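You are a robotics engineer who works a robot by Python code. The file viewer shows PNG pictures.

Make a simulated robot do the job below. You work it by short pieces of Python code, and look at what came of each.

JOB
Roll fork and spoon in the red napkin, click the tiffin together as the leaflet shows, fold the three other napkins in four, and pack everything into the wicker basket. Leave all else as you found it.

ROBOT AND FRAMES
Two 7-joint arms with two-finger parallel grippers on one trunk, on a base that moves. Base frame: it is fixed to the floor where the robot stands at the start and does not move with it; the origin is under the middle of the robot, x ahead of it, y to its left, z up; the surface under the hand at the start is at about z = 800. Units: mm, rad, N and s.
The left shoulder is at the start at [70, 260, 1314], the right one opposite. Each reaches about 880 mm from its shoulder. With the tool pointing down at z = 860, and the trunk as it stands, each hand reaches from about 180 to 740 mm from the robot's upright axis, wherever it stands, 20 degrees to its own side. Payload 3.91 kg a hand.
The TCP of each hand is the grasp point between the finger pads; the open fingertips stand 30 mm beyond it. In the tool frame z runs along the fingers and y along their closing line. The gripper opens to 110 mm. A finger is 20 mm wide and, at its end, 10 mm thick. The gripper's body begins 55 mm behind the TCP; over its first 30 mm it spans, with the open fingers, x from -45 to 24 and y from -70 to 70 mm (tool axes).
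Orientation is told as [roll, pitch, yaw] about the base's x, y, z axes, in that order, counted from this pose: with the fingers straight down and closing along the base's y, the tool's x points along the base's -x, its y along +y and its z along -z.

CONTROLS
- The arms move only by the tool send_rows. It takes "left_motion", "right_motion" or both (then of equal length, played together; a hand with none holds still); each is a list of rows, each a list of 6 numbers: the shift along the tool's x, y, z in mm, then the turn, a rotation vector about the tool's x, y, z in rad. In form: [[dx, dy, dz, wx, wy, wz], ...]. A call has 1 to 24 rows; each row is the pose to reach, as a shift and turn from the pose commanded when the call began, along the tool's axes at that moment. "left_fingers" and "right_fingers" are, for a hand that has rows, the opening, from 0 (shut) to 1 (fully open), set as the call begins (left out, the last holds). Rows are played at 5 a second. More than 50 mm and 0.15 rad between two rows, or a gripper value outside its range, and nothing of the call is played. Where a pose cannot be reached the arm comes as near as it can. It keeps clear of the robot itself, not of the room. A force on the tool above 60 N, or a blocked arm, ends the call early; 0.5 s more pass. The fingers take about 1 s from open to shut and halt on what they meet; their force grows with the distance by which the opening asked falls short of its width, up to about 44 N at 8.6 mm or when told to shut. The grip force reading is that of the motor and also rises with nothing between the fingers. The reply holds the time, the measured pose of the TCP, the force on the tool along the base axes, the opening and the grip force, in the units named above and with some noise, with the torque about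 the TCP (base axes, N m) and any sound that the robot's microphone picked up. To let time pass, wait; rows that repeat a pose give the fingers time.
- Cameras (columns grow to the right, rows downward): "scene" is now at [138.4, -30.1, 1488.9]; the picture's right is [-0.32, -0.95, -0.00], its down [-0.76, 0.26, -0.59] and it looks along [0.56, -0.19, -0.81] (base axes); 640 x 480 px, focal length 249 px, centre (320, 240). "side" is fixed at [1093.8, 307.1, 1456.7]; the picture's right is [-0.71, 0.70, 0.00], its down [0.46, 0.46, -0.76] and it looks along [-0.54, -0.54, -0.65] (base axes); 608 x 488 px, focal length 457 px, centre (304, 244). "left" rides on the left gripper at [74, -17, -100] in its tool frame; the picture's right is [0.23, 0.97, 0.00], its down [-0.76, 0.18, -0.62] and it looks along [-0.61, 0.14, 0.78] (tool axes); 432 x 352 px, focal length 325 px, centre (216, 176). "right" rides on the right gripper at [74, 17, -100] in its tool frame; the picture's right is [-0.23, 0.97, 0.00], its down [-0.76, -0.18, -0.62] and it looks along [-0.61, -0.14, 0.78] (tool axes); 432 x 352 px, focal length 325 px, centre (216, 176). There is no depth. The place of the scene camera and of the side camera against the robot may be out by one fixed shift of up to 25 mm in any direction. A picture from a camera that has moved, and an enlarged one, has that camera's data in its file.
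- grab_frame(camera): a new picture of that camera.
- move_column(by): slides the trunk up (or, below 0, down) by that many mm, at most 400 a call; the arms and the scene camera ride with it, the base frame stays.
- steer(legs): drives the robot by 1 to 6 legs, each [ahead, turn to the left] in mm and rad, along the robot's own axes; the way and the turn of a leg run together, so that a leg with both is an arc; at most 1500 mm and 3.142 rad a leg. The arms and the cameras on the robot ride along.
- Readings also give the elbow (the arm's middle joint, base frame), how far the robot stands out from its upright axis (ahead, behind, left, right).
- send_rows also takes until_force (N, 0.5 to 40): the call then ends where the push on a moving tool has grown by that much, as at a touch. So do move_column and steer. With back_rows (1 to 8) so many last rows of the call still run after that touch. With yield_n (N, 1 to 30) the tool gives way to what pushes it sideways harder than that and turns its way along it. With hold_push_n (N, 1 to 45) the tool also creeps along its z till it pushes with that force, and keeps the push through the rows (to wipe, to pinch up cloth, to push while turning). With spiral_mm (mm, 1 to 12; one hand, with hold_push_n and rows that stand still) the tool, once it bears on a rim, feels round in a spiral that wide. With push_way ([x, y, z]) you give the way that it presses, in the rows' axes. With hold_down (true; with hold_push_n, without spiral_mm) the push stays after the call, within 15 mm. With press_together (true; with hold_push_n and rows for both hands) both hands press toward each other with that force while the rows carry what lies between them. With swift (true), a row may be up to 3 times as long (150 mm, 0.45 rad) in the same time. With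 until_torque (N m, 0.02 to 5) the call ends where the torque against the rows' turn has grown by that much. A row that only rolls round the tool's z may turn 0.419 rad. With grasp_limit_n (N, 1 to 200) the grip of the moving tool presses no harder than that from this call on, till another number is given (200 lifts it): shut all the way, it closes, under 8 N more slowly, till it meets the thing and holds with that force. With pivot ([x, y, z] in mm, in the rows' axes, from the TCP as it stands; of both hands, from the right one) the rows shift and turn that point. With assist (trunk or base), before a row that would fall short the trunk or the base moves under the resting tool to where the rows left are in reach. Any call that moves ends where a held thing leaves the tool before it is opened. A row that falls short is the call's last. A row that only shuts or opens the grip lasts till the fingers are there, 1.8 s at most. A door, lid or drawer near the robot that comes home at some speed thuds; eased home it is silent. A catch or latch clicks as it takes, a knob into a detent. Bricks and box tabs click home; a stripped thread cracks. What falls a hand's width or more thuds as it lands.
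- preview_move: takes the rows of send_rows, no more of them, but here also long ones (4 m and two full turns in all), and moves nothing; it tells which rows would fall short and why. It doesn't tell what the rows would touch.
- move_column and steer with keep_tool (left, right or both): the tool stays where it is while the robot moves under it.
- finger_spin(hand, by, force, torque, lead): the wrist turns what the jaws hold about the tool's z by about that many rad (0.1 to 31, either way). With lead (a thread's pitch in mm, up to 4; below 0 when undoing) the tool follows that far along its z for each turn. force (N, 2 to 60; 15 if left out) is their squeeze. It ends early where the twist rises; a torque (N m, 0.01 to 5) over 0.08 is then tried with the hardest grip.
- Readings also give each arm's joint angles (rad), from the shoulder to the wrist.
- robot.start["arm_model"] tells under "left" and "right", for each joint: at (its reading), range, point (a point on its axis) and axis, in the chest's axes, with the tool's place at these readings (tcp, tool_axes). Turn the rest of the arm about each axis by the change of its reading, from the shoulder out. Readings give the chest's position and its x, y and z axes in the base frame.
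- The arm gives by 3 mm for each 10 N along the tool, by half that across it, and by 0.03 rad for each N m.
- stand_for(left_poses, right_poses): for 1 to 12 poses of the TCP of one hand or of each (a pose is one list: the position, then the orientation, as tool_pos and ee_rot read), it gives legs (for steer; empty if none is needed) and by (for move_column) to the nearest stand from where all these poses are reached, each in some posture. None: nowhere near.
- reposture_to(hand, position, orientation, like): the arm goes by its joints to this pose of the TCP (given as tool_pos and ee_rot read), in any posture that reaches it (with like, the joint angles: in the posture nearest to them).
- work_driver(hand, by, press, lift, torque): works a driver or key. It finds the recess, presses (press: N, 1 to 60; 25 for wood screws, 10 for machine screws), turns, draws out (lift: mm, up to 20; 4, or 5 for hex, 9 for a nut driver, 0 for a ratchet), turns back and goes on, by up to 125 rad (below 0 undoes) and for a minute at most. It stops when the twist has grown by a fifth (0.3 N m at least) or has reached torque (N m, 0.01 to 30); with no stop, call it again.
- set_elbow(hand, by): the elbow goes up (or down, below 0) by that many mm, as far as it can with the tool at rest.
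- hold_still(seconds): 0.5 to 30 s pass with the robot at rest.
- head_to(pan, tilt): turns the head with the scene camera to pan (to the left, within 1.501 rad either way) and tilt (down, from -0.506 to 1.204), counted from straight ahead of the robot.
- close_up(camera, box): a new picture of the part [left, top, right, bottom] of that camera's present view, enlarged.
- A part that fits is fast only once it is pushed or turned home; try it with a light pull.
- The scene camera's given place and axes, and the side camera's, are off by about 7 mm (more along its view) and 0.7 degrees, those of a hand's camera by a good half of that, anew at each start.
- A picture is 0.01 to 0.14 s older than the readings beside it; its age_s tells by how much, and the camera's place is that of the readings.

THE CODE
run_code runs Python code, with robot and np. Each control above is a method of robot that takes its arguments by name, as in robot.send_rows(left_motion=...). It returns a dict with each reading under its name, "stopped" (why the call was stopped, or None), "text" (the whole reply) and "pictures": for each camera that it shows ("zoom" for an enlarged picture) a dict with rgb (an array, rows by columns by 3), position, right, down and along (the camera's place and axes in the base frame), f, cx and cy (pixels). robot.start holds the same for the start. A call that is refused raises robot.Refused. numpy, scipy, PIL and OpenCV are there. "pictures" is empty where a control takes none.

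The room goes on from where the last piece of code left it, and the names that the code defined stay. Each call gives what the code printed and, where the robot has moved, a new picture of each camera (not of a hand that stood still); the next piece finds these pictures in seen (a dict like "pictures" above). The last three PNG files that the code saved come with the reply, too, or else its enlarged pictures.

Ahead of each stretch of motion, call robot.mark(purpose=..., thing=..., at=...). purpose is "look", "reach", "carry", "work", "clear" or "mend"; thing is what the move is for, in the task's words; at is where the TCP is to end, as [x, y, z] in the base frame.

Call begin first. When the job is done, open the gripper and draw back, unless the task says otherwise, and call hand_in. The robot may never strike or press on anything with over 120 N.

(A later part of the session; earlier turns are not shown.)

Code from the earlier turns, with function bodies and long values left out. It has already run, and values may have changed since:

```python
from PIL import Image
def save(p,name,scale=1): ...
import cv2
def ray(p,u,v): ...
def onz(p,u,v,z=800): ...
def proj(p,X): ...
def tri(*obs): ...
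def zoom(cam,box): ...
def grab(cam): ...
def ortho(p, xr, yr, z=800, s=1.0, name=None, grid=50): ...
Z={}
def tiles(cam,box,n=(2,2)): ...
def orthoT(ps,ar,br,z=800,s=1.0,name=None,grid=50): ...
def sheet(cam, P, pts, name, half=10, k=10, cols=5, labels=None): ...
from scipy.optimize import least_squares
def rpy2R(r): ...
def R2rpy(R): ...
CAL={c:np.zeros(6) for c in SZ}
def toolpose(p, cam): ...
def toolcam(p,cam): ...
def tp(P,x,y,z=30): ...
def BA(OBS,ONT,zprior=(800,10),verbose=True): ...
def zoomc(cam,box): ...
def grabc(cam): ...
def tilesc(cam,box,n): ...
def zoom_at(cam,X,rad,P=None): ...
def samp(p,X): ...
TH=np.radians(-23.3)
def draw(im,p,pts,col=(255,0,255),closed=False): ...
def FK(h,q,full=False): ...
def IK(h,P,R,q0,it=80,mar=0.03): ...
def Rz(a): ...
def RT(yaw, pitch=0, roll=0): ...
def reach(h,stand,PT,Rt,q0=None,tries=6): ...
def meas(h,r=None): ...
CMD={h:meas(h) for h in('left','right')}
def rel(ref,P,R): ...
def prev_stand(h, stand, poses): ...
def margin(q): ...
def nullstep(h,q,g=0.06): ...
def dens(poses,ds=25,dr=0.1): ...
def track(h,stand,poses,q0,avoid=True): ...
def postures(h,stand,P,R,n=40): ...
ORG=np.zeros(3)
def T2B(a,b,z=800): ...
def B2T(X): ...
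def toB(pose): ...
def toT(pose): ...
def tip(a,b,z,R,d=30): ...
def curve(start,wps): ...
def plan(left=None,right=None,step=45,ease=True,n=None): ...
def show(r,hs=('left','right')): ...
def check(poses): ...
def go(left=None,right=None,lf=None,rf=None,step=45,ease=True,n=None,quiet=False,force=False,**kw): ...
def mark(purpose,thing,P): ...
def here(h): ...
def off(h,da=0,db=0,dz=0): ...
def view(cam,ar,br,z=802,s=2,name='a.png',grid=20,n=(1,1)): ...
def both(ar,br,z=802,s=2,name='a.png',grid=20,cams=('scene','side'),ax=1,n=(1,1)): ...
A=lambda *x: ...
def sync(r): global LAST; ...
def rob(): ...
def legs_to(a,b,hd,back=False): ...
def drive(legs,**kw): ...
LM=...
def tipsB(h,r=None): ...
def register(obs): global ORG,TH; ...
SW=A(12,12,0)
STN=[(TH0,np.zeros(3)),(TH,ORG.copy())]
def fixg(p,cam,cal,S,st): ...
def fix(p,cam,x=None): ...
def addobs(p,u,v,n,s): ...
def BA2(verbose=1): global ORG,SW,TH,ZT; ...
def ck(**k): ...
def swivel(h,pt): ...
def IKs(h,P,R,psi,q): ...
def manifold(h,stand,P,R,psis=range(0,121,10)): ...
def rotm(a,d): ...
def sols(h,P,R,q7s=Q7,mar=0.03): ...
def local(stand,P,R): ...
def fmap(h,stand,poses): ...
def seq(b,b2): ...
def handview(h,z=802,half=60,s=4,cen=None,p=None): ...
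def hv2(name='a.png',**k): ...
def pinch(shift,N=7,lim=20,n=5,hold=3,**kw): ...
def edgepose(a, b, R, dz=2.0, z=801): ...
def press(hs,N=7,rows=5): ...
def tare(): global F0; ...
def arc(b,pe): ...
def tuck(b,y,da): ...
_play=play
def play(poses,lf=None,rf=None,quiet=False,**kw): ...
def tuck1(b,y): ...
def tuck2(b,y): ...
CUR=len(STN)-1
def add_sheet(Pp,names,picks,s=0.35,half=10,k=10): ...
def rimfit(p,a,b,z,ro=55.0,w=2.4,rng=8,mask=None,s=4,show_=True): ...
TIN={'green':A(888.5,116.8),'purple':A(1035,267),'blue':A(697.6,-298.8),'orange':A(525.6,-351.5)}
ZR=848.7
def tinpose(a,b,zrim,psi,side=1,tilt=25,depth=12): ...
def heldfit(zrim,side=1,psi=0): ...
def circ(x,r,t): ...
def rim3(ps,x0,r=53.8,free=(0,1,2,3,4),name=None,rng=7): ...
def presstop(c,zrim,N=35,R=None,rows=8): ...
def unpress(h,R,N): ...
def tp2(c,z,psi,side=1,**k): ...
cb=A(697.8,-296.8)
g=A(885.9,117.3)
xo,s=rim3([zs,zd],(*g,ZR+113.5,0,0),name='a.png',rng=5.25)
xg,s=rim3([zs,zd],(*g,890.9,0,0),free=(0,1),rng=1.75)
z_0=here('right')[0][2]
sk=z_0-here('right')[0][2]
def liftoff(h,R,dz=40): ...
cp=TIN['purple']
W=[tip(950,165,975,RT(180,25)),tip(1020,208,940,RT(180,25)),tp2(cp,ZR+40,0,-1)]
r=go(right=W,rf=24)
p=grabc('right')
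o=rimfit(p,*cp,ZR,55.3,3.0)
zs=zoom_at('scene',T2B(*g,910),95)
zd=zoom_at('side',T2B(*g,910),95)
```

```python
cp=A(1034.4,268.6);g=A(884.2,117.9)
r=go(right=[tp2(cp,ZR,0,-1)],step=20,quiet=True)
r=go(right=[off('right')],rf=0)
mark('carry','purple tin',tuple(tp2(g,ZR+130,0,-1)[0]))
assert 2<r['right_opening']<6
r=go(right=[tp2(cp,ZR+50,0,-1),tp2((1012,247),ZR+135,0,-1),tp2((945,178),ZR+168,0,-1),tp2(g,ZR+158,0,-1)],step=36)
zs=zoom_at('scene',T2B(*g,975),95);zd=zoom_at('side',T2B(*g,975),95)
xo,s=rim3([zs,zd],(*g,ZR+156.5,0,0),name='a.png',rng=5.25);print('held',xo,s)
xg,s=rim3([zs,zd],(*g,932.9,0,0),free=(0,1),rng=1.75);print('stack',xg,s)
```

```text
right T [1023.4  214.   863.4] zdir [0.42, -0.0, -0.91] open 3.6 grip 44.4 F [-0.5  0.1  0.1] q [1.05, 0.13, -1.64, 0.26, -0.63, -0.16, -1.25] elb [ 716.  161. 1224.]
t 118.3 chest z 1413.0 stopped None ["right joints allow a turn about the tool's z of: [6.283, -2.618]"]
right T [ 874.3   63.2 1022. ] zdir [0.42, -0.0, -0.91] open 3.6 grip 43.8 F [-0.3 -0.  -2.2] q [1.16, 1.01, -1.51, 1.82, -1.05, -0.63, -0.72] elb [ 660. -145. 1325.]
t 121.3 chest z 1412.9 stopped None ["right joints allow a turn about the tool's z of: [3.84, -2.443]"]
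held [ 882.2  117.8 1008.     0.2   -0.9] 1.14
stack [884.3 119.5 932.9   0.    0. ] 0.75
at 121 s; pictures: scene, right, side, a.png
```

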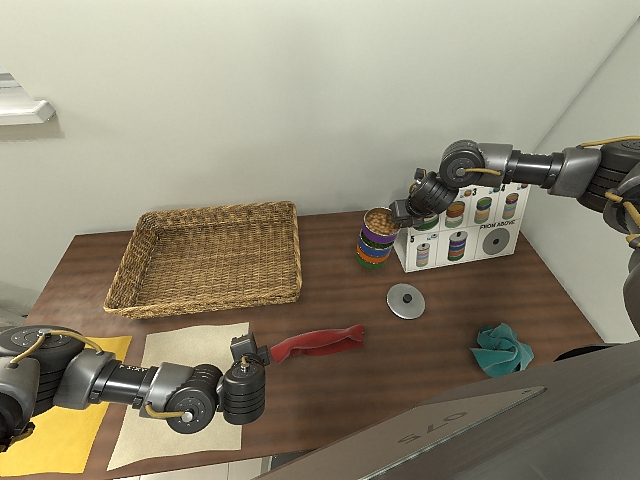

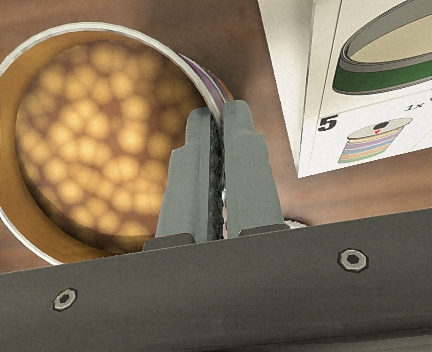

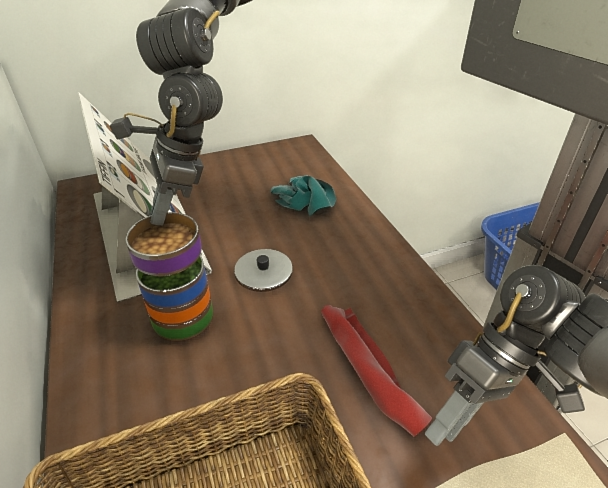

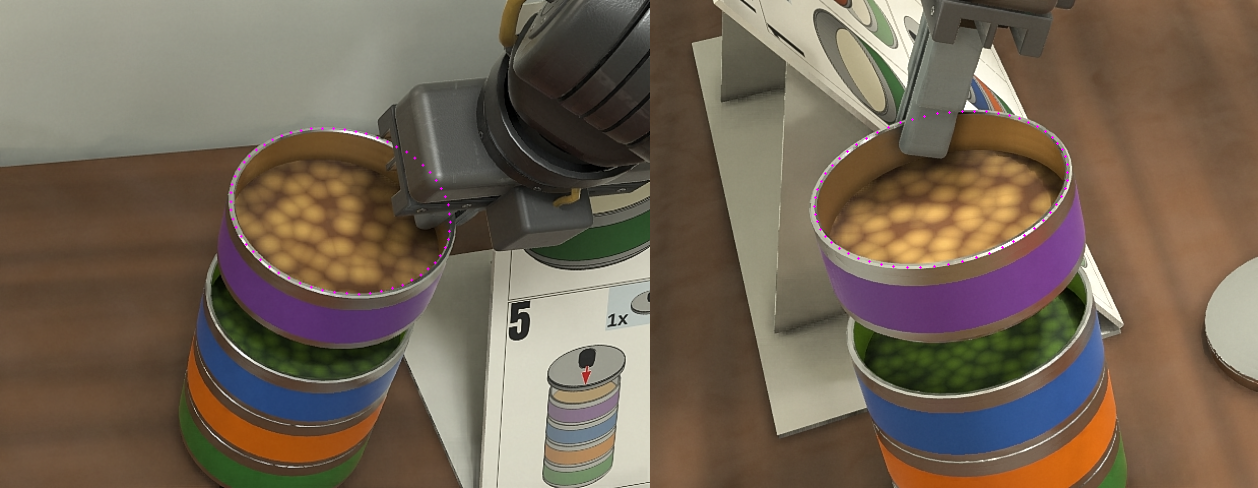

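```python
mark('work','purple tin',(876,64,992))
z_0=here('right')[0][2]
go(right=[off('right',1.5,1.0,-19)],quiet=True)
r=go(right=[off('right',0,0,-16)],step=3,ease=False,until_force=6,quiet=True)
sk=z_0-here('right')[0][2];print('sunk',sk)
save(zoom_at('side',T2B(*g,940),80),'a.png',1.3)
assert sk>27
mark('work','purple tin',(881,118,1008))
Rq=RT(180,25);p,_=here('right')
go(right=[(p+A(0,2,19),Rq),(p+A(2,35,24),Rq)],rf=26,step=25,quiet=True)
go(right=[edgepose(g[0]+1,g[1],Rq,7,979),edgepose(g[0]+1,g[1],Rq,1.5,979)],rf=100,n=5)
pw=[float(x) for x in CMD['right'][1].T@A(0,0,-1)];z_=here('right')[0][2]
r=play({'right':[CMD['right']]*10},hold_push_n=45,push_way=pw);print('sank',z_-here('right')[0][2])
save(zoom_at('side',T2B(*g,920),95),'b.png',1.3)
```

```text
right T [876.   64.6 991.1] zdir [0.42, 0.0, -0.91] open 3.6 grip 43.9 F [-0.4 -0.2  0.3] q [1.1, 0.99, -1.52, 1.75, -0.95, -0.64, -0.8] elb [ 658. -140. 1308.]
t 124.0 chest z 1412.9 stopped stopped in row 6 (right hand): the force on the tool changed by as much as was asked; the commanded pose now lies on the row's line, as far along as the tool got ["right joints allow a turn about the tool's z of: [4.014, -2.269]", "stopped in row 6 (right hand): the force on the tool changed by as much as was asked; the commanded pose now lies on the row's line, as far along as the tool got"]
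sunk 30.899999999999977
right T [ 882.   118.3 1012.2] zdir [0.42, -0.0, -0.91] open 100.2 grip 0.1 F [-0.2 -0.4  0. ] q [1.16, 0.87, -1.5, 1.77, -1.12, -0.68, -0.62] elb [ 688. -102. 1308.]
t 126.6 chest z 1412.9 stopped None ["right joints allow a turn about the tool's z of: [3.665, -2.618]"]
right T [ 881.4  118.1 1006.7] zdir [0.45, -0.02, -0.89] open 99.8 grip 0.1 F [-1.3 -5.5 44.7] q [1.14, 0.86, -1.5, 1.75, -1.08, -0.72, -0.65] elb [ 688. -100. 1301.]
t 128.8 chest z 1413.0 stopped None ["right joints allow a turn about the tool's z of: [4.014, -2.443]", 'heard: snap']
sank 5.5
at 129 s; pictures: scene, right, left, side, a.png, b.png
```

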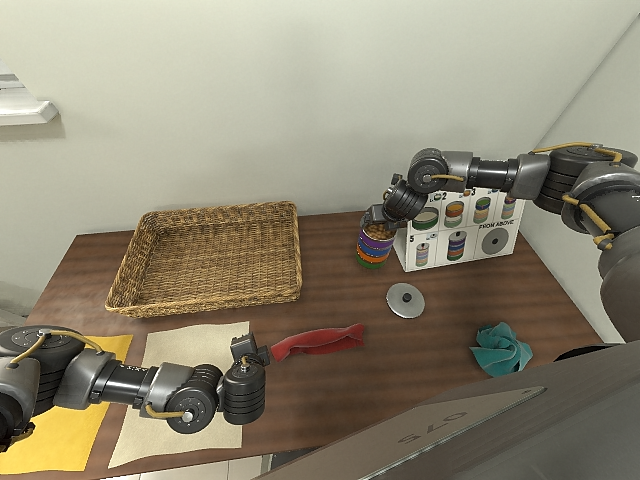

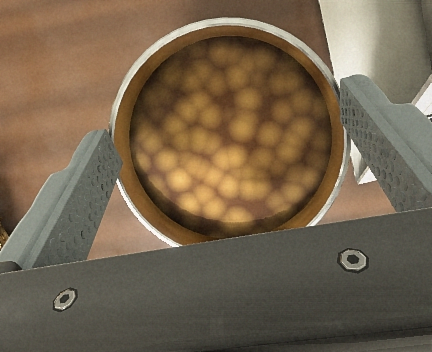

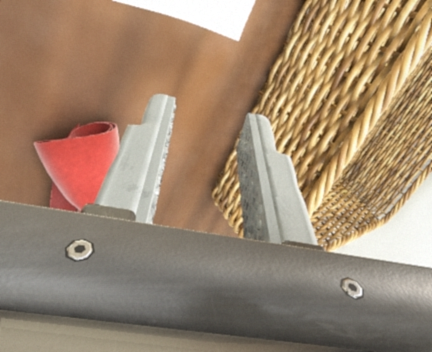

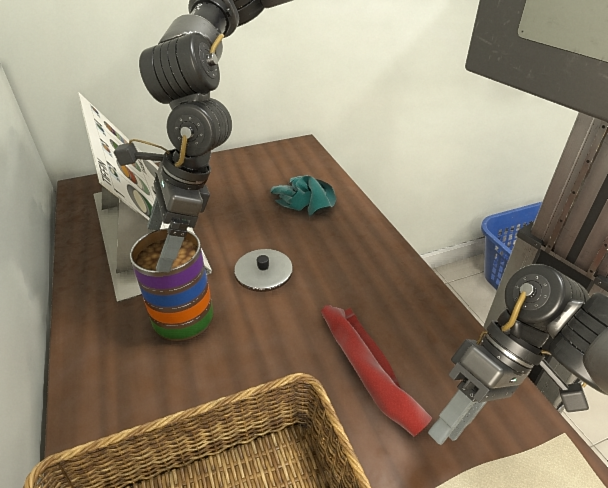

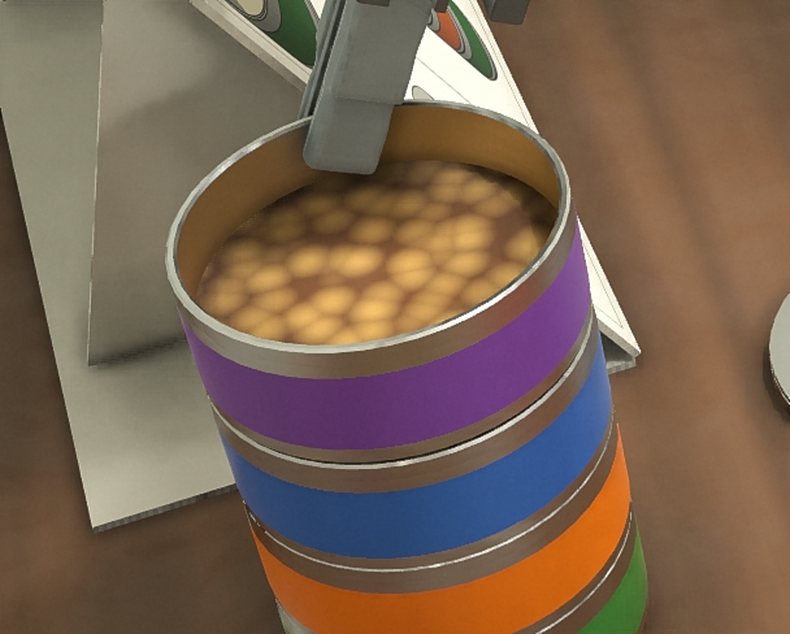

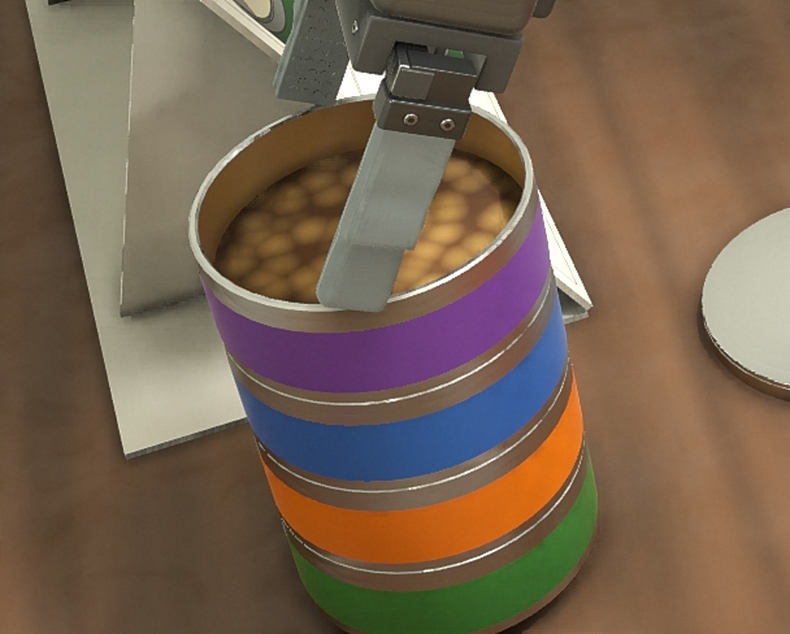

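```python
kn=A(704.4,48.6);Rq=RT(180,25)
mark('reach','lid',(696,49,845))
liftoff('right',Rq,45)
W=[tip(815,92,1005,Rq),tip(745,62,940,Rq),tip(kn[0]+4,kn[1],860,Rq)]
W2=[tip(kn[0]+4,kn[1],818.5,Rq),tip(715,52,880,Rq),tip(760,70,990,Rq),tip(820,95,1028,Rq),tip(888,118,1020,Rq)]
print(check(plan(right=W+W2)))
r=go(right=W,rf=44)
zs=zoom_at('scene',T2B(*g,950),95);zd=zoom_at('side',T2B(*g,950),95);print(rim3([zs,zd],(*g,975.5,0,0),name='b.png',rng=3.5))
Image.fromarray(np.hstack([handview('right',z=835,half=70,s=4),handview('right',z=812,half=70,s=4)])).save('a.png')
```

```text
OFF right [  1.3   0.7 -22.5]
every row is in reach
right T [695.8  47.3 887.3] zdir [0.42, 0.0, -0.91] open 44.4 grip 0.0 F [-0.2 -0.3 -0.2] q [0.63, 1.12, -1.64, 2.02, -0.25, -0.97, -1.16] elb [ 569. -188. 1255.]
t 132.9 chest z 1413.2 stopped None ["right joints allow a turn about the tool's z of: [5.934, -1.92]"]
(array([883.8, 119.2, 974.8,   0.8,  -0.4]), np.float64(1.54))
at 133 s; pictures: scene, right, left, side, b.png, a.png
```

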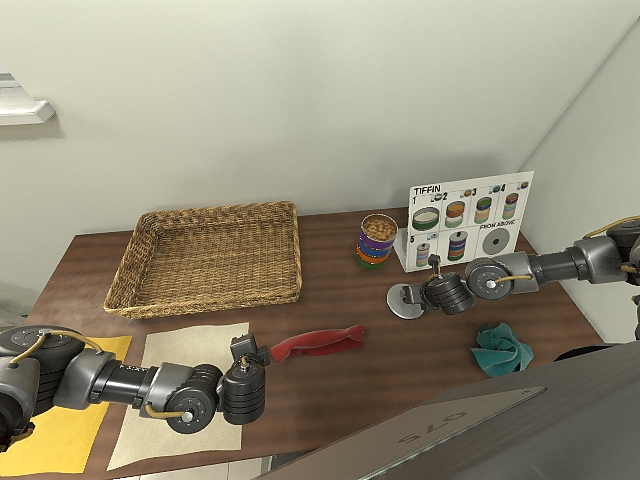

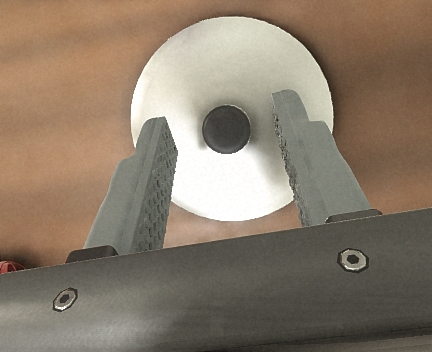

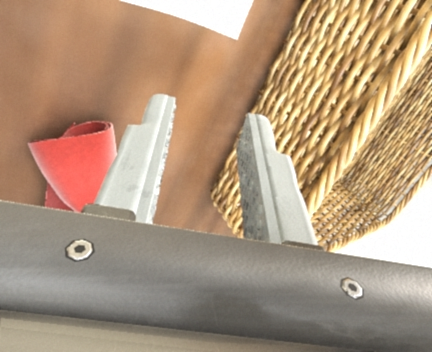

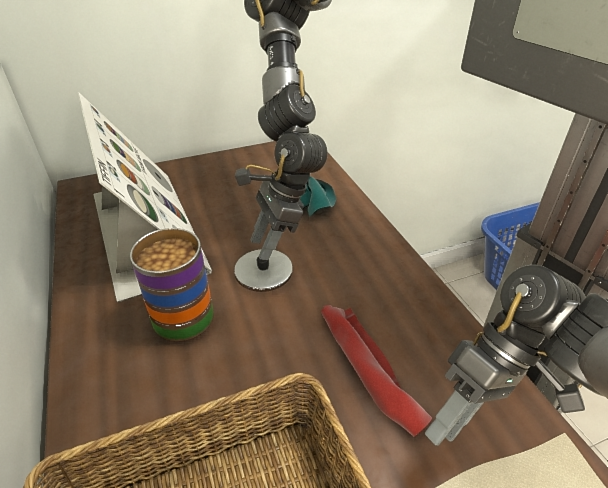

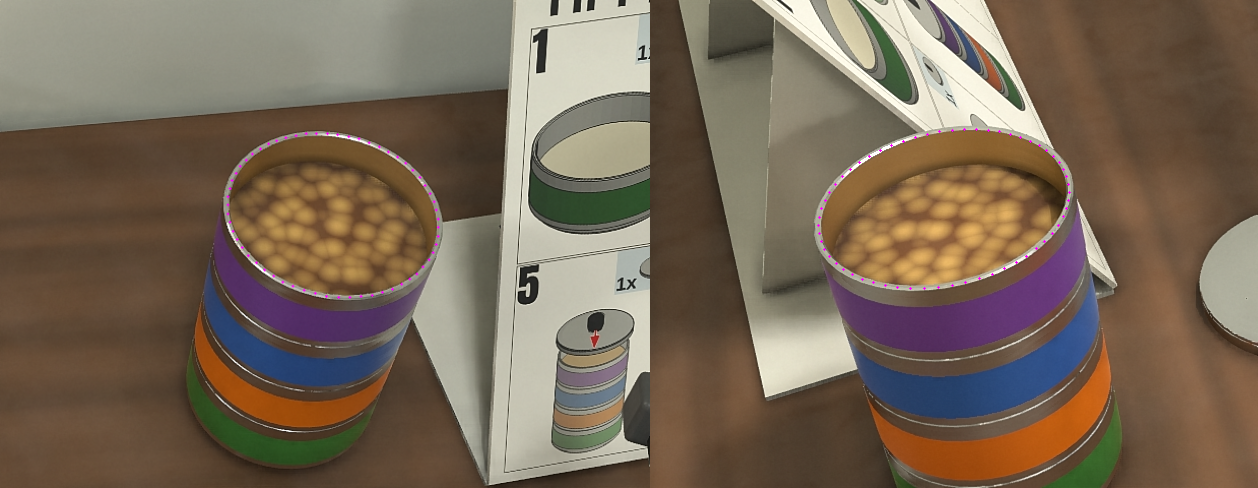

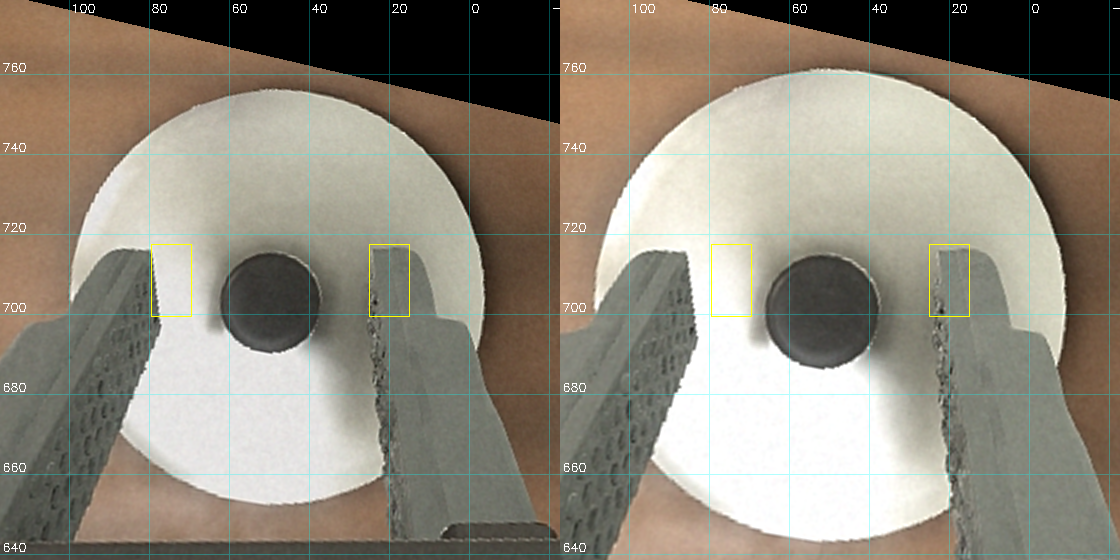

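```python
g=A(883.8,119.2)
r=go(right=[tip(707,49.4,819,Rq)],step=20,quiet=True)
r=go(right=[off('right')],rf=0)
mark('carry','lid',(875,119,1018))
assert 18<r['right_opening']<27
r=go(right=[tip(712,51,880,Rq),tip(755,68,985,Rq),tip(820,95,1026,Rq),tip(887.8,119.2,1015,Rq)],step=38)
zs=zoom_at('scene',T2B(*g,990),85);zd=zoom_at('side',T2B(*g,990),85)
xg,s=rim3([zs,zd],(*g,974.8,0,0),free=(0,1),rng=1.75);print('stack',xg,s)
ims=[]
for p in(zs,zd):
    im=p['rgb'].copy();t=np.linspace(0,2*np.pi,90)
    for u,v in proj(p,circ(A(*g,1015-8,0,0),59,t)): cv2.circle(im,(int(u),int(v)),1,(255,0,255),-1)
    for u,v in proj(p,circ(A(*g,974.8,0,0),53.8,t)): cv2.circle(im,(int(u),int(v)),1,(0,255,255),-1)
    ims.append(cv2.resize(im,(int(im.shape[1]*640/im.shape[0]),640)))
Image.fromarray(np.hstack(ims)).save('a.png')
```

```text
right T [694.1  49.9 846.2] zdir [0.42, -0.0, -0.91] open 24.2 grip 43.7 F [ 0.2 -0.5  0.4] q [0.57, 1.05, -1.67, 1.89, -0.1, -0.92, -1.26] elb [ 568. -173. 1230.]
t 134.7 chest z 1413.2 stopped None ["right joints allow a turn about the tool's z of: [6.109, -2.094]"]
right T [ 874.7  118.7 1043. ] zdir [0.42, 0.0, -0.91] open 24.2 grip 43.9 F [-0.2 -0.2 -0.4] q [1.3, 0.88, -1.62, 1.86, -1.16, -0.63, -0.49] elb [ 697. -105. 1341.]
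t 137.3 chest z 1412.5 stopped None ["right joints allow a turn about the tool's z of: [3.491, -2.618]"]
stack [883.6 120.7 974.8   0.    0. ] 0.58
at 137 s; pictures: scene, right, side, a.png
```

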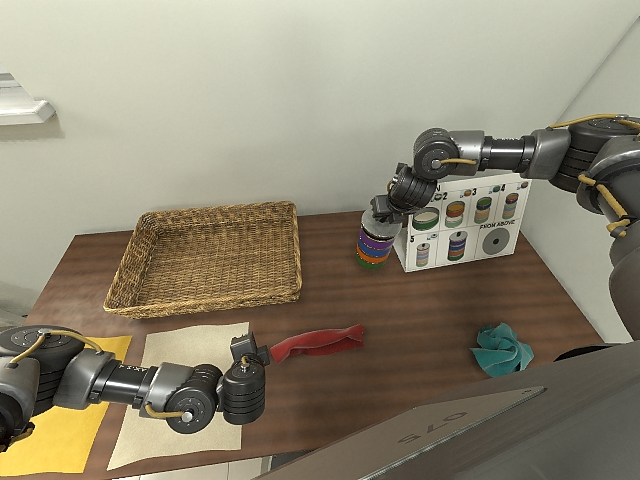

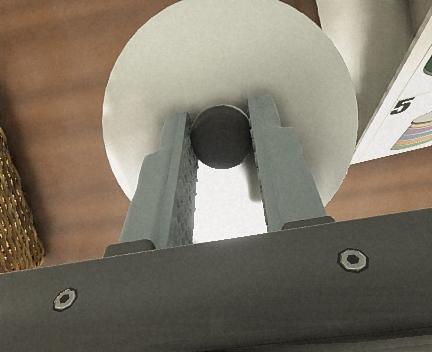

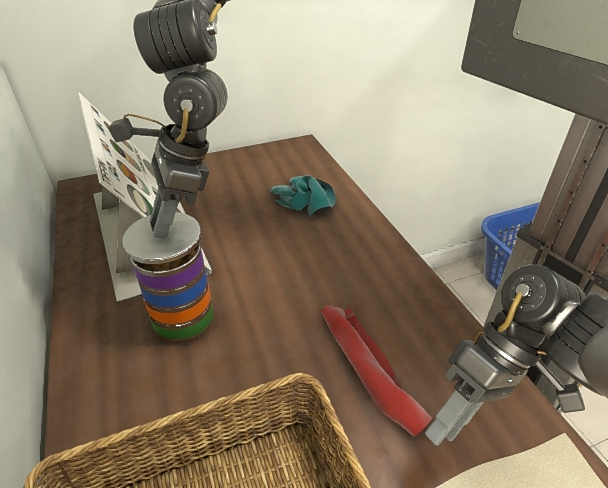

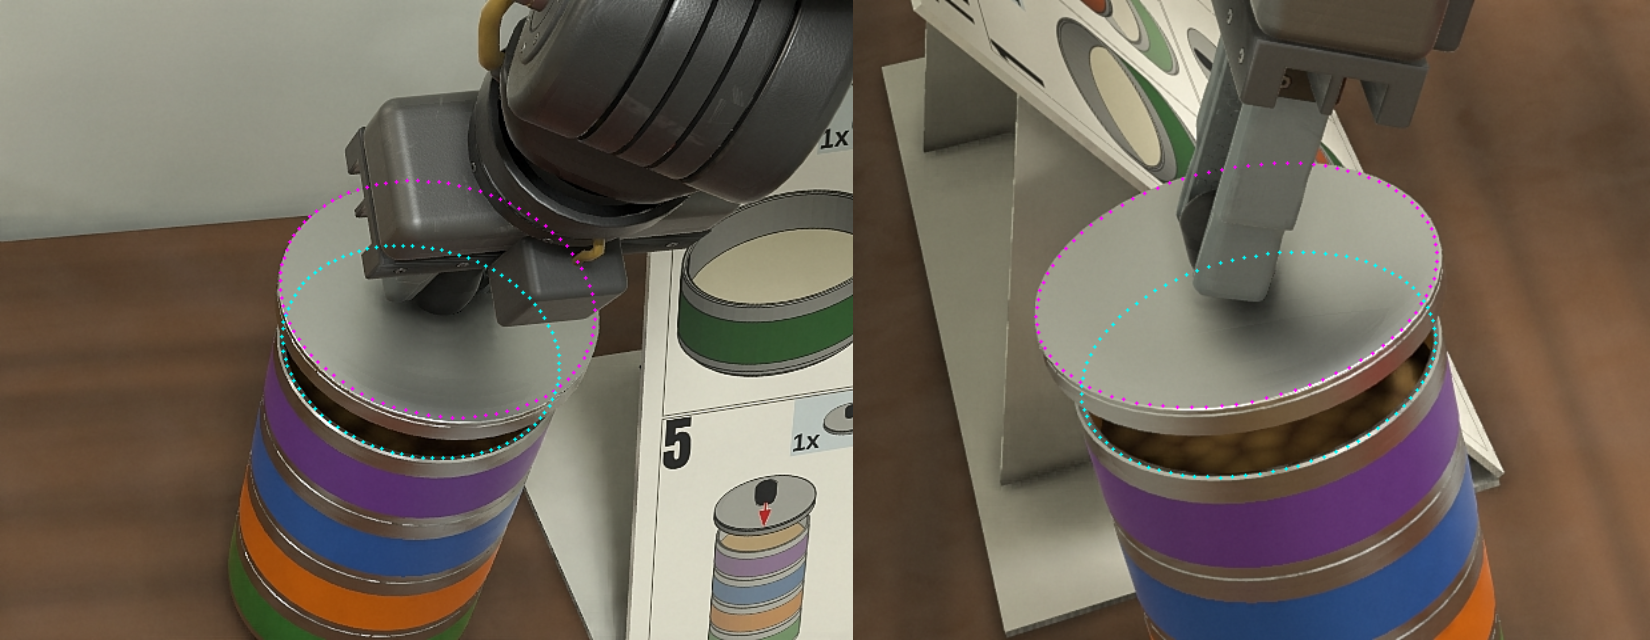

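```python
mark('work','lid',(875,119,1015))
z_0=here('right')[0][2]
go(right=[off('right',0.8,0.9,-14)],quiet=True)
r=go(right=[off('right',0,0,-18)],step=3,ease=False,until_force=6,quiet=True)
print('sunk',z_0-here('right')[0][2])
save(zoom_at('side',T2B(*g,970),75),'b.png',1.3);save(zoom_at('scene',T2B(*g,970),75),'a.png',1.3)
```

```text
right T [ 875.9  120.1 1016.2] zdir [0.42, -0.0, -0.91] open 24.2 grip 43.9 F [-0.5 -0.6  0.5] q [1.25, 0.87, -1.63, 1.81, -1.08, -0.66, -0.56] elb [ 696. -101. 1325.]
t 140.1 chest z 1412.4 stopped stopped in row 7 (right hand): the force on the tool changed by as much as was asked; the commanded pose now lies on the row's line, as far along as the tool got ["right joints allow a turn about the tool's z of: [3.665, -2.618]", "stopped in row 7 (right hand): the force on the tool changed by as much as was asked; the commanded pose now lies on the row's line, as far along as the tool got"]
sunk 26.799999999999955
at 140 s; pictures: scene, right, side, b.png, a.png
```

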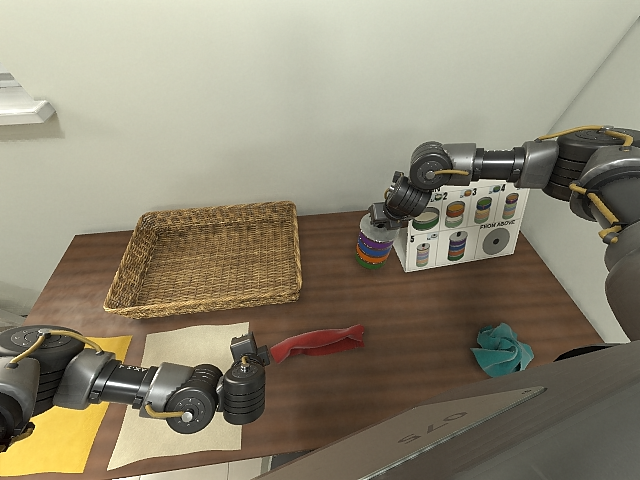

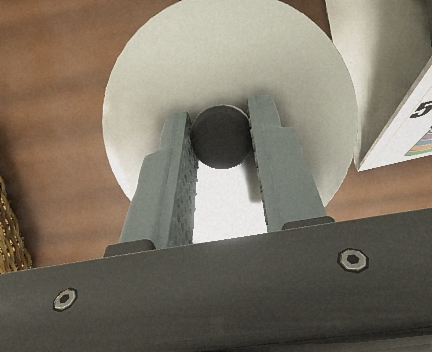

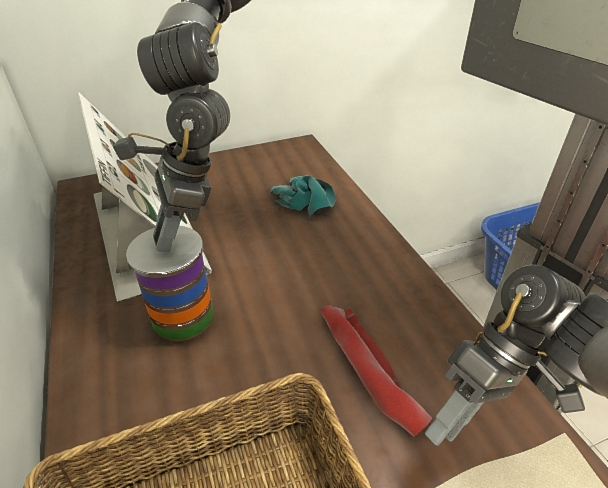

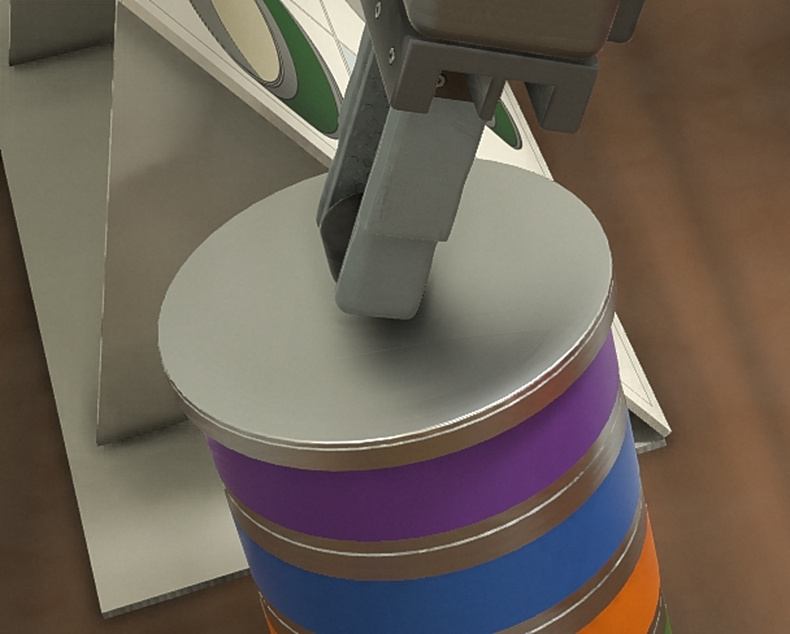

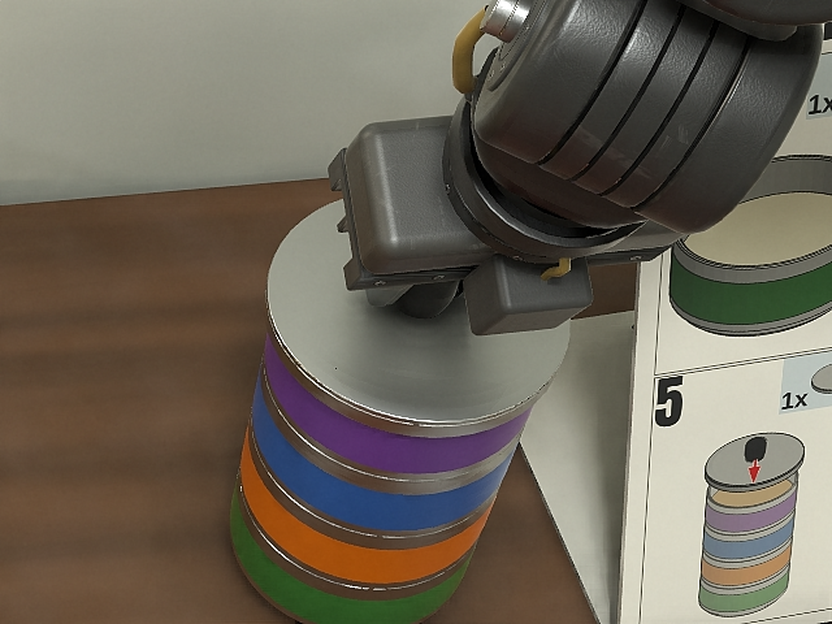

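```python
pw=[float(x) for x in CMD['right'][1].T@A(0,0,-1)];z_=here('right')[0][2];Ppre=CMD['right']
r=play({'right':[CMD['right']]*9},hold_push_n=45,push_way=pw);print('sank',z_-here('right')[0][2])
```

```text
right T [ 875.   120.1 1012. ] zdir [0.45, -0.0, -0.89] open 24.2 grip 43.8 F [-2.2 -6.6 44.6] q [1.22, 0.87, -1.63, 1.79, -1.03, -0.69, -0.59] elb [ 693. -102. 1319.]
t 142.2 chest z 1412.6 stopped None ["right joints allow a turn about the tool's z of: [3.84, -2.618]", 'heard: snap']
sank 4.2000000000000455
at 142 s; pictures: scene, right, left, side
```

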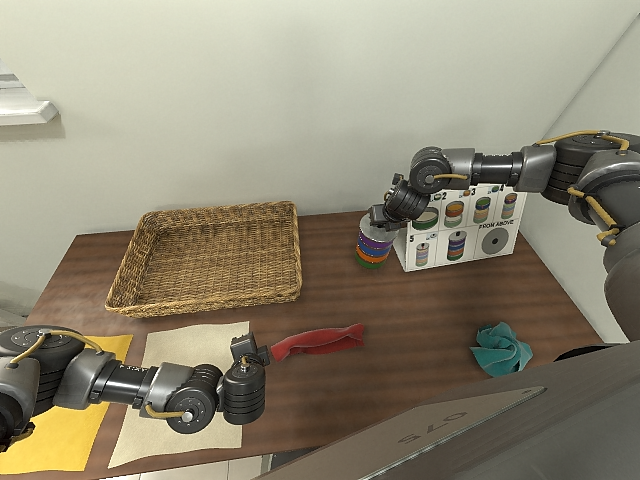

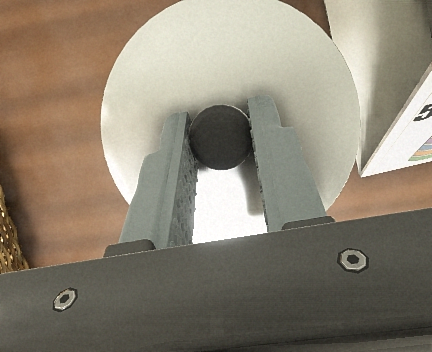

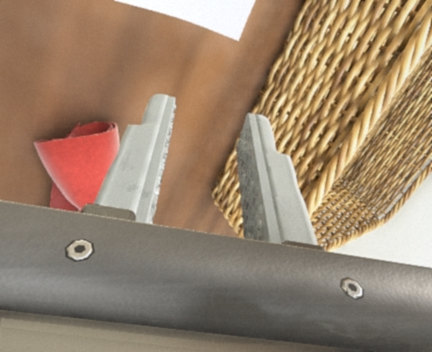

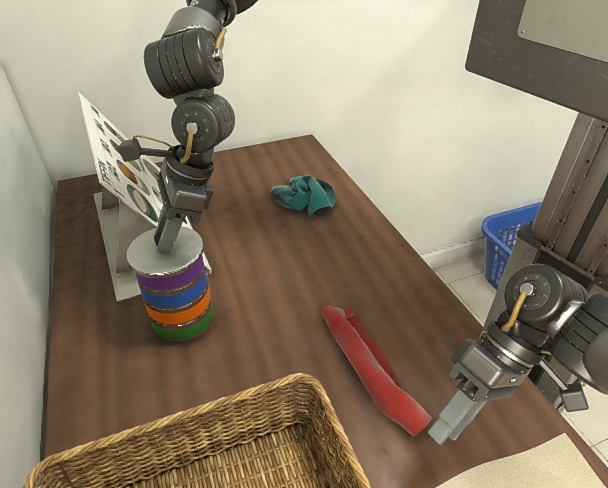

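```python
mark('work','tiffin',(875,120,1018))
p,_=meas('right');CMD['right']=(p,Ppre[1])
r=_play({'right':[(p+A(0,0,d),Ppre[1]) for d in(10,19,25,30,30,30)]});CMD['right']=meas('right');print(r.get('right_mean force'))
save(zoom_at('side',T2B(*g,895),125),'b.png',1.4);save(zoom_at('scene',T2B(*g,895),125),'a.png',1.4)
```

```text
OFF right [  1.8  -0.8 -24.3]
right T [ 877.   120.1 1017.7] zdir [0.42, 0.0, -0.91] open 24.2 grip 44.2 F [-0.5 -0.4 -8.5] q [1.25, 0.87, -1.62, 1.81, -1.1, -0.65, -0.56] elb [ 696. -101. 1325.]
t 143.7 chest z 1412.4 stopped None ["right joints allow a turn about the tool's z of: [3.665, -2.618]"]
[-0.43, -0.13, -8.49]
at 144 s; pictures: scene, right, left, side, b.png, a.png
```

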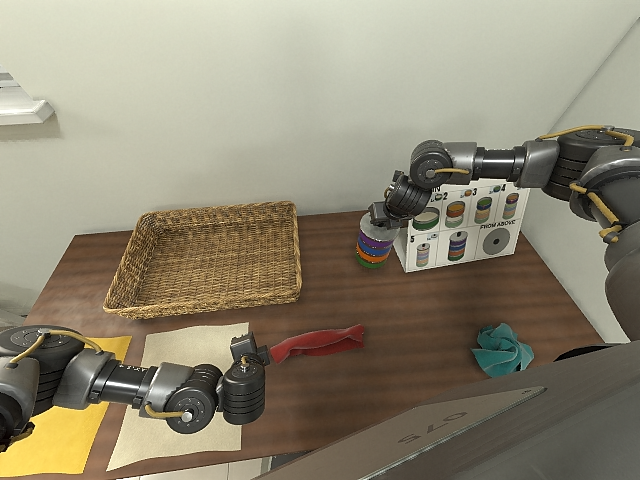

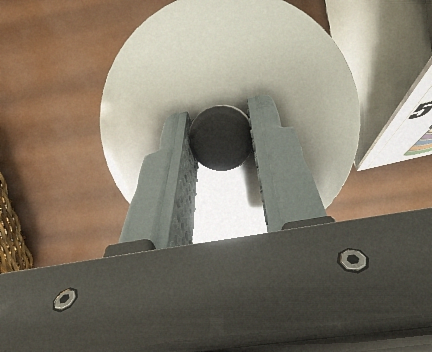

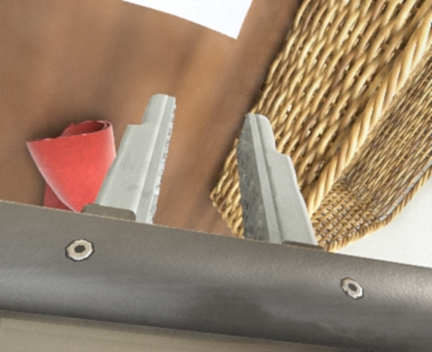

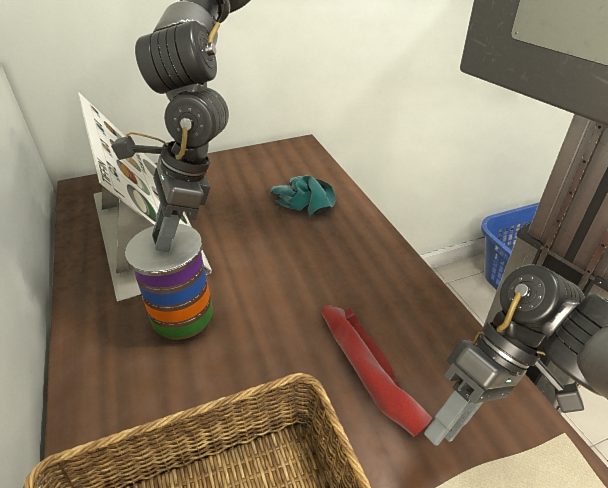

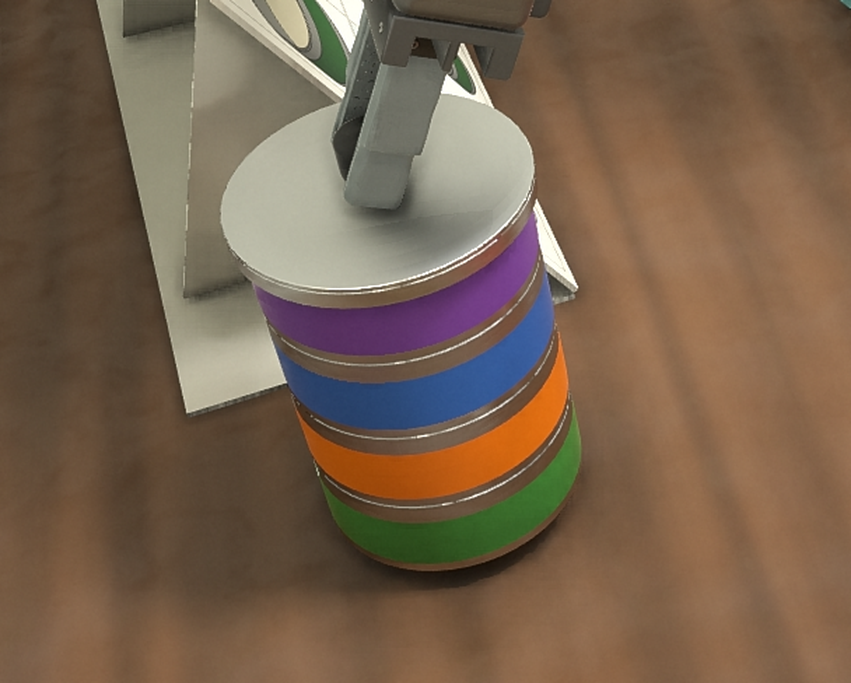

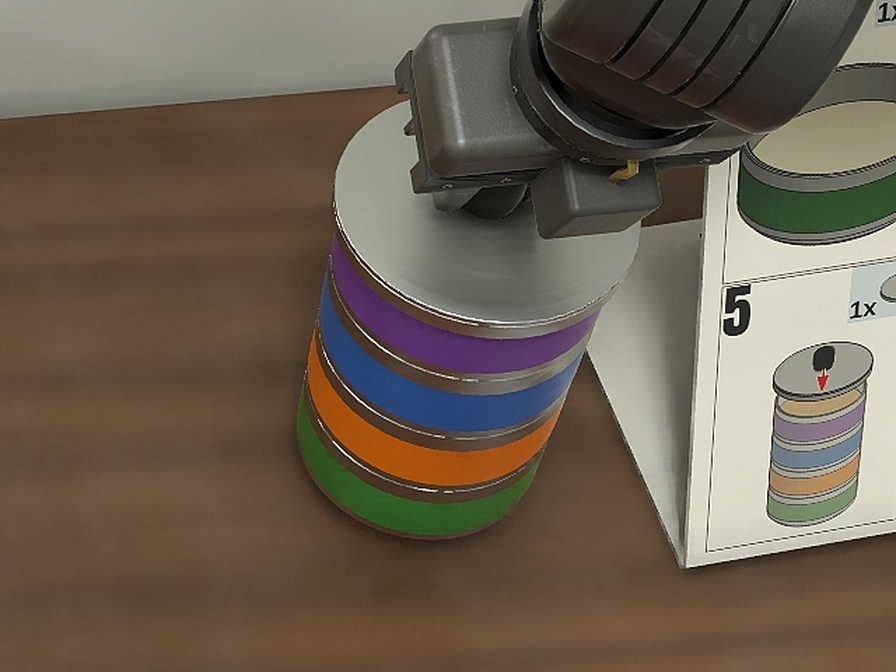

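```python
mark('clear','tiffin',(700,130,1020))
r=go(right=[off('right',-0.5,0,-12)],step=3,ease=False,until_force=7.5,quiet=True)
go(right=[off('right')],rf=48,quiet=True)
W=[tip(872,120,1035,RT(180,27)),tip(790,135,1035,RT(170,30)),tip(720,170,985,RT(140,32))]
print(check(plan(right=W)))
r=go(right=W);print(r['stands out'])
Psd=grabc('side');print('laundry',[B2T(onz(Psd,u,v,0)) for u,v in[(527,307),(600,283)]])
tc=T2B(535,-165,820);ts=zoom_at('scene',tc,100);td=zoom_at('side',tc,100);save(ts,'a.png',1.6);save(td,'b.png',1.6)
```

```text
OFF right [-0.9 -0.2  6.6]
every row is in reach
right T [ 702.9  170.3 1006.7] zdir [0.53, 0.0, -0.85] open 48.2 grip 0.2 F [-0.1 -0.5 -0.1] q [1.51, 0.18, -2.56, 2.36, -1.42, -1.1, 1.77] elb [ 766.  136. 1363.]
t 148.3 chest z 1412.7 stopped None ["right joints allow a turn about the tool's z of: [1.222, -4.712]"]
[520.0, 280.0, 430.0, 390.0]
laundry [array([-485.3, -145.6,    0. ]), array([-892.9, -136.5,    0. ])]
at 148 s; pictures: scene, right, side, a.png, b.png
```

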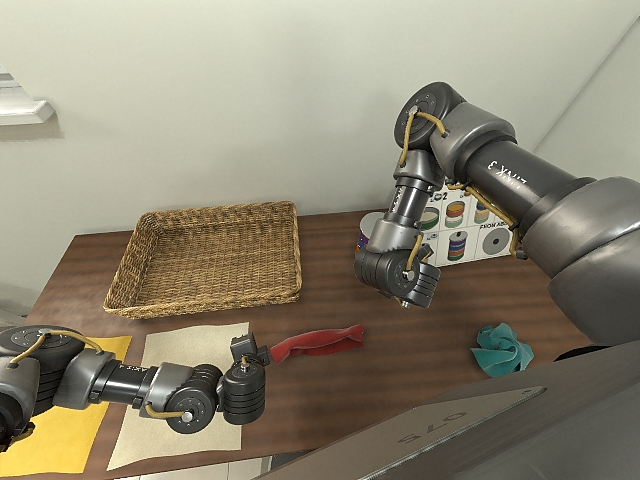

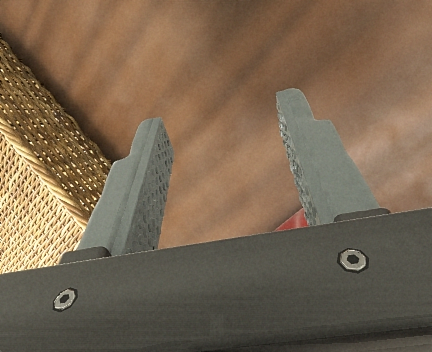

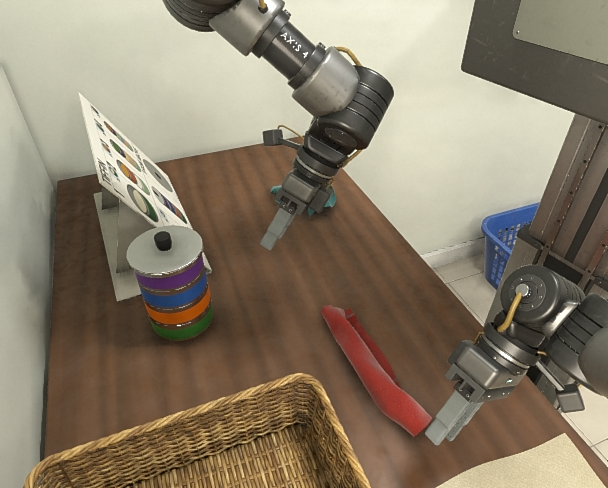

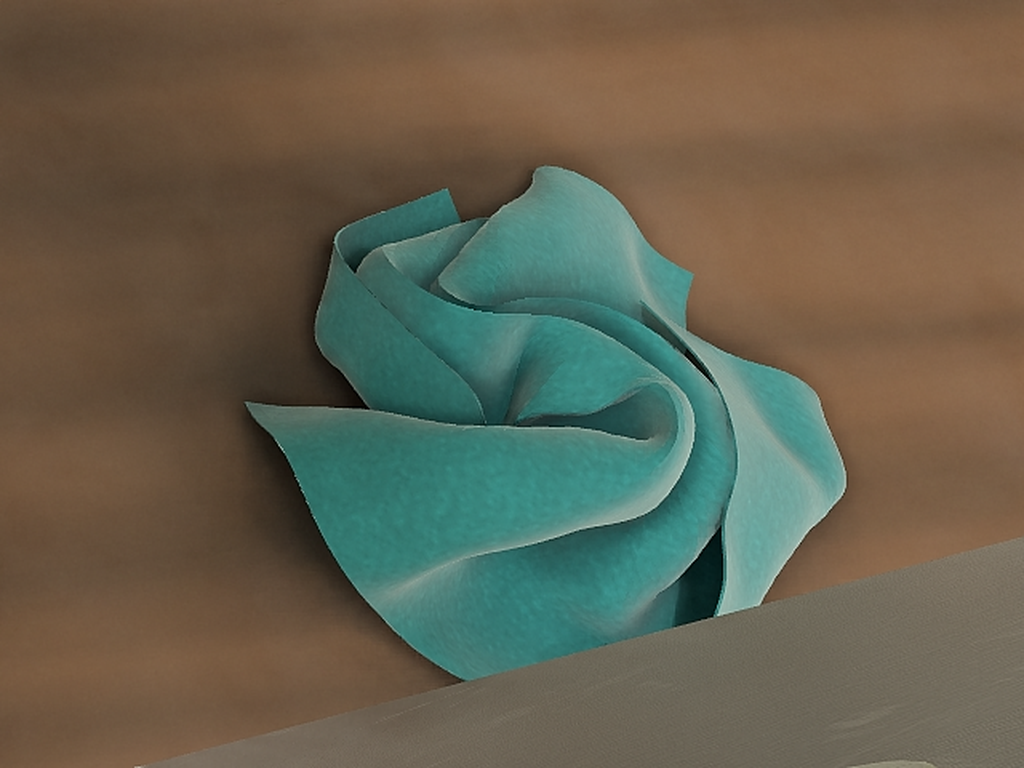

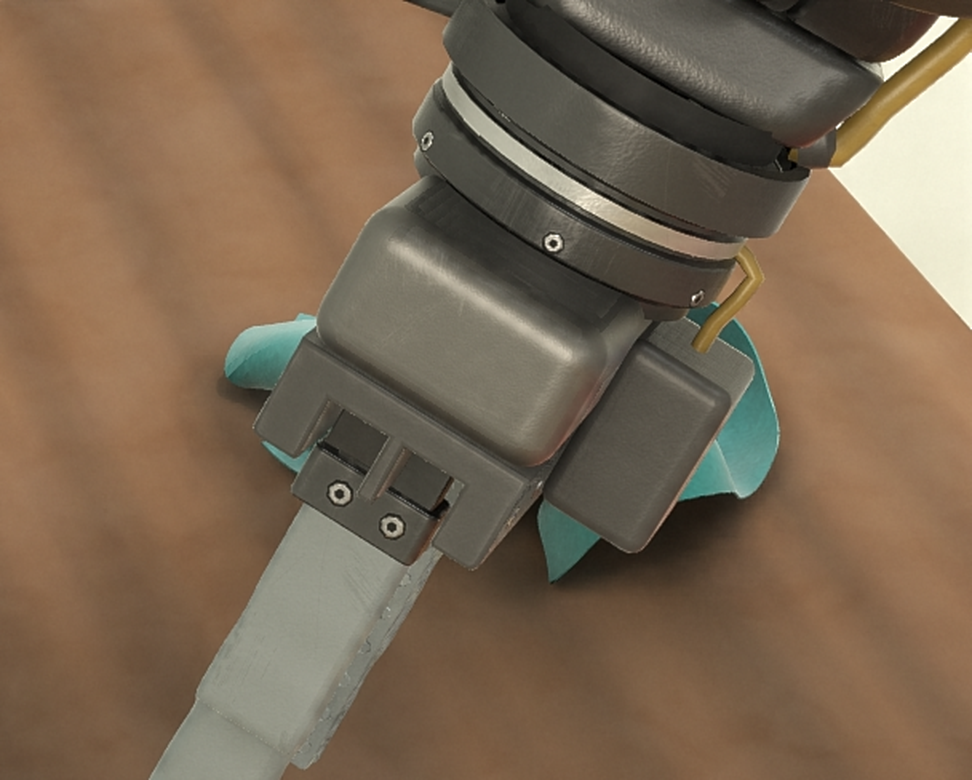

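```python
Zt=fixg(Z['d_teal'],'side',CAL['side'],SW,STN[CUR])
for nm,s_,d_ in[('C1',(245,402),(392,545)),('C2',(447,189),(108,409)),('C3',(693,273),(145,285))]:
    X,e=tri((ts,s_[0]/1.6,s_[1]/1.6),(Zt,d_[0]/1.5,d_[1]/1.5));print(nm,B2T(X),e)
def simlegs(legs,p=None,h=None):
    if p is None: p,h=rob();p=p[:2].copy();h=np.radians(h)
    for s,t in legs:
        c=s*np.sinc(t/2/np.pi);p=p+c*A(np.cos(h+t/2),np.sin(h+t/2));h+=t
    return p,np.degrees(h)
def slegs(a,b,hd,s1,s3,phi0,s20):
    h0=np.radians(rob()[1])
    mk=lambda x:[[s1,x[0]-h0],[x[1],0.],[s3,np.radians(hd)-x[0]]]
    o=least_squares(lambda x:simlegs(mk(x))[0]-[a,b],[np.radians(phi0),s20]);return [[float(u),float(v)] for u,v in mk(o.x)]
lg=slegs(110,70,8,-80,-70,68,-180);print(lg,simlegs(lg))
mark('reach','teal napkin',(532,-138,1007))
r=drive(lg);print(r['stands out'])
STN.append((TH,ORG.copy()));CUR=len(STN)-1
Psc=grabc('scene');names=['wFR','wNR','tNR','leaf','leafTL','leafTR','teal']
sheet('scene',Psc,[proj(Psc,T2B(*LM[n])) for n in names],'a.png',labels=names,cols=4)
```

```text
C1 [542.8 -91.8 801.6] [0.4, 0.4]
C2 [ 596.9 -188.6  802. ] [0.4, 0.4]
C3 [ 562.1 -254.3  799.7] [0.0, 0.0]
[[-80.0, 1.0772106770710184], [-188.99755843207245, 0.0], [-70.0, -1.148859813473362]] (array([110.,  70.]), np.float64(7.999999999999998))
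left T [448.4 229.4 909.6] zdir [0.6, 0.11, -0.79] open 30.4 grip 0.1 F [ 1.  -0.3  1.6] q [0.92, 0.33, -2.24, 2.01, 0.34, -1.61, 0.29] elb [ 401.  485. 1175.]
right T [ 538.5 -123.  1007.4] zdir [0.53, -0.03, -0.85] open 48.2 grip 0.0 F [-0.3 -0.  -0.4] q [1.51, 0.19, -2.56, 2.36, -1.42, -1.1, 1.76] elb [ 600. -164. 1364.]
t 155.5 chest z 1412.7 stopped None []
robot (array([ 113.2,   75.8, 1412.7]), np.float64(9.177810038181935))
[520.0, 280.0, 430.0, 390.0]
at 155 s; pictures: scene, right, left, side, a.png
```

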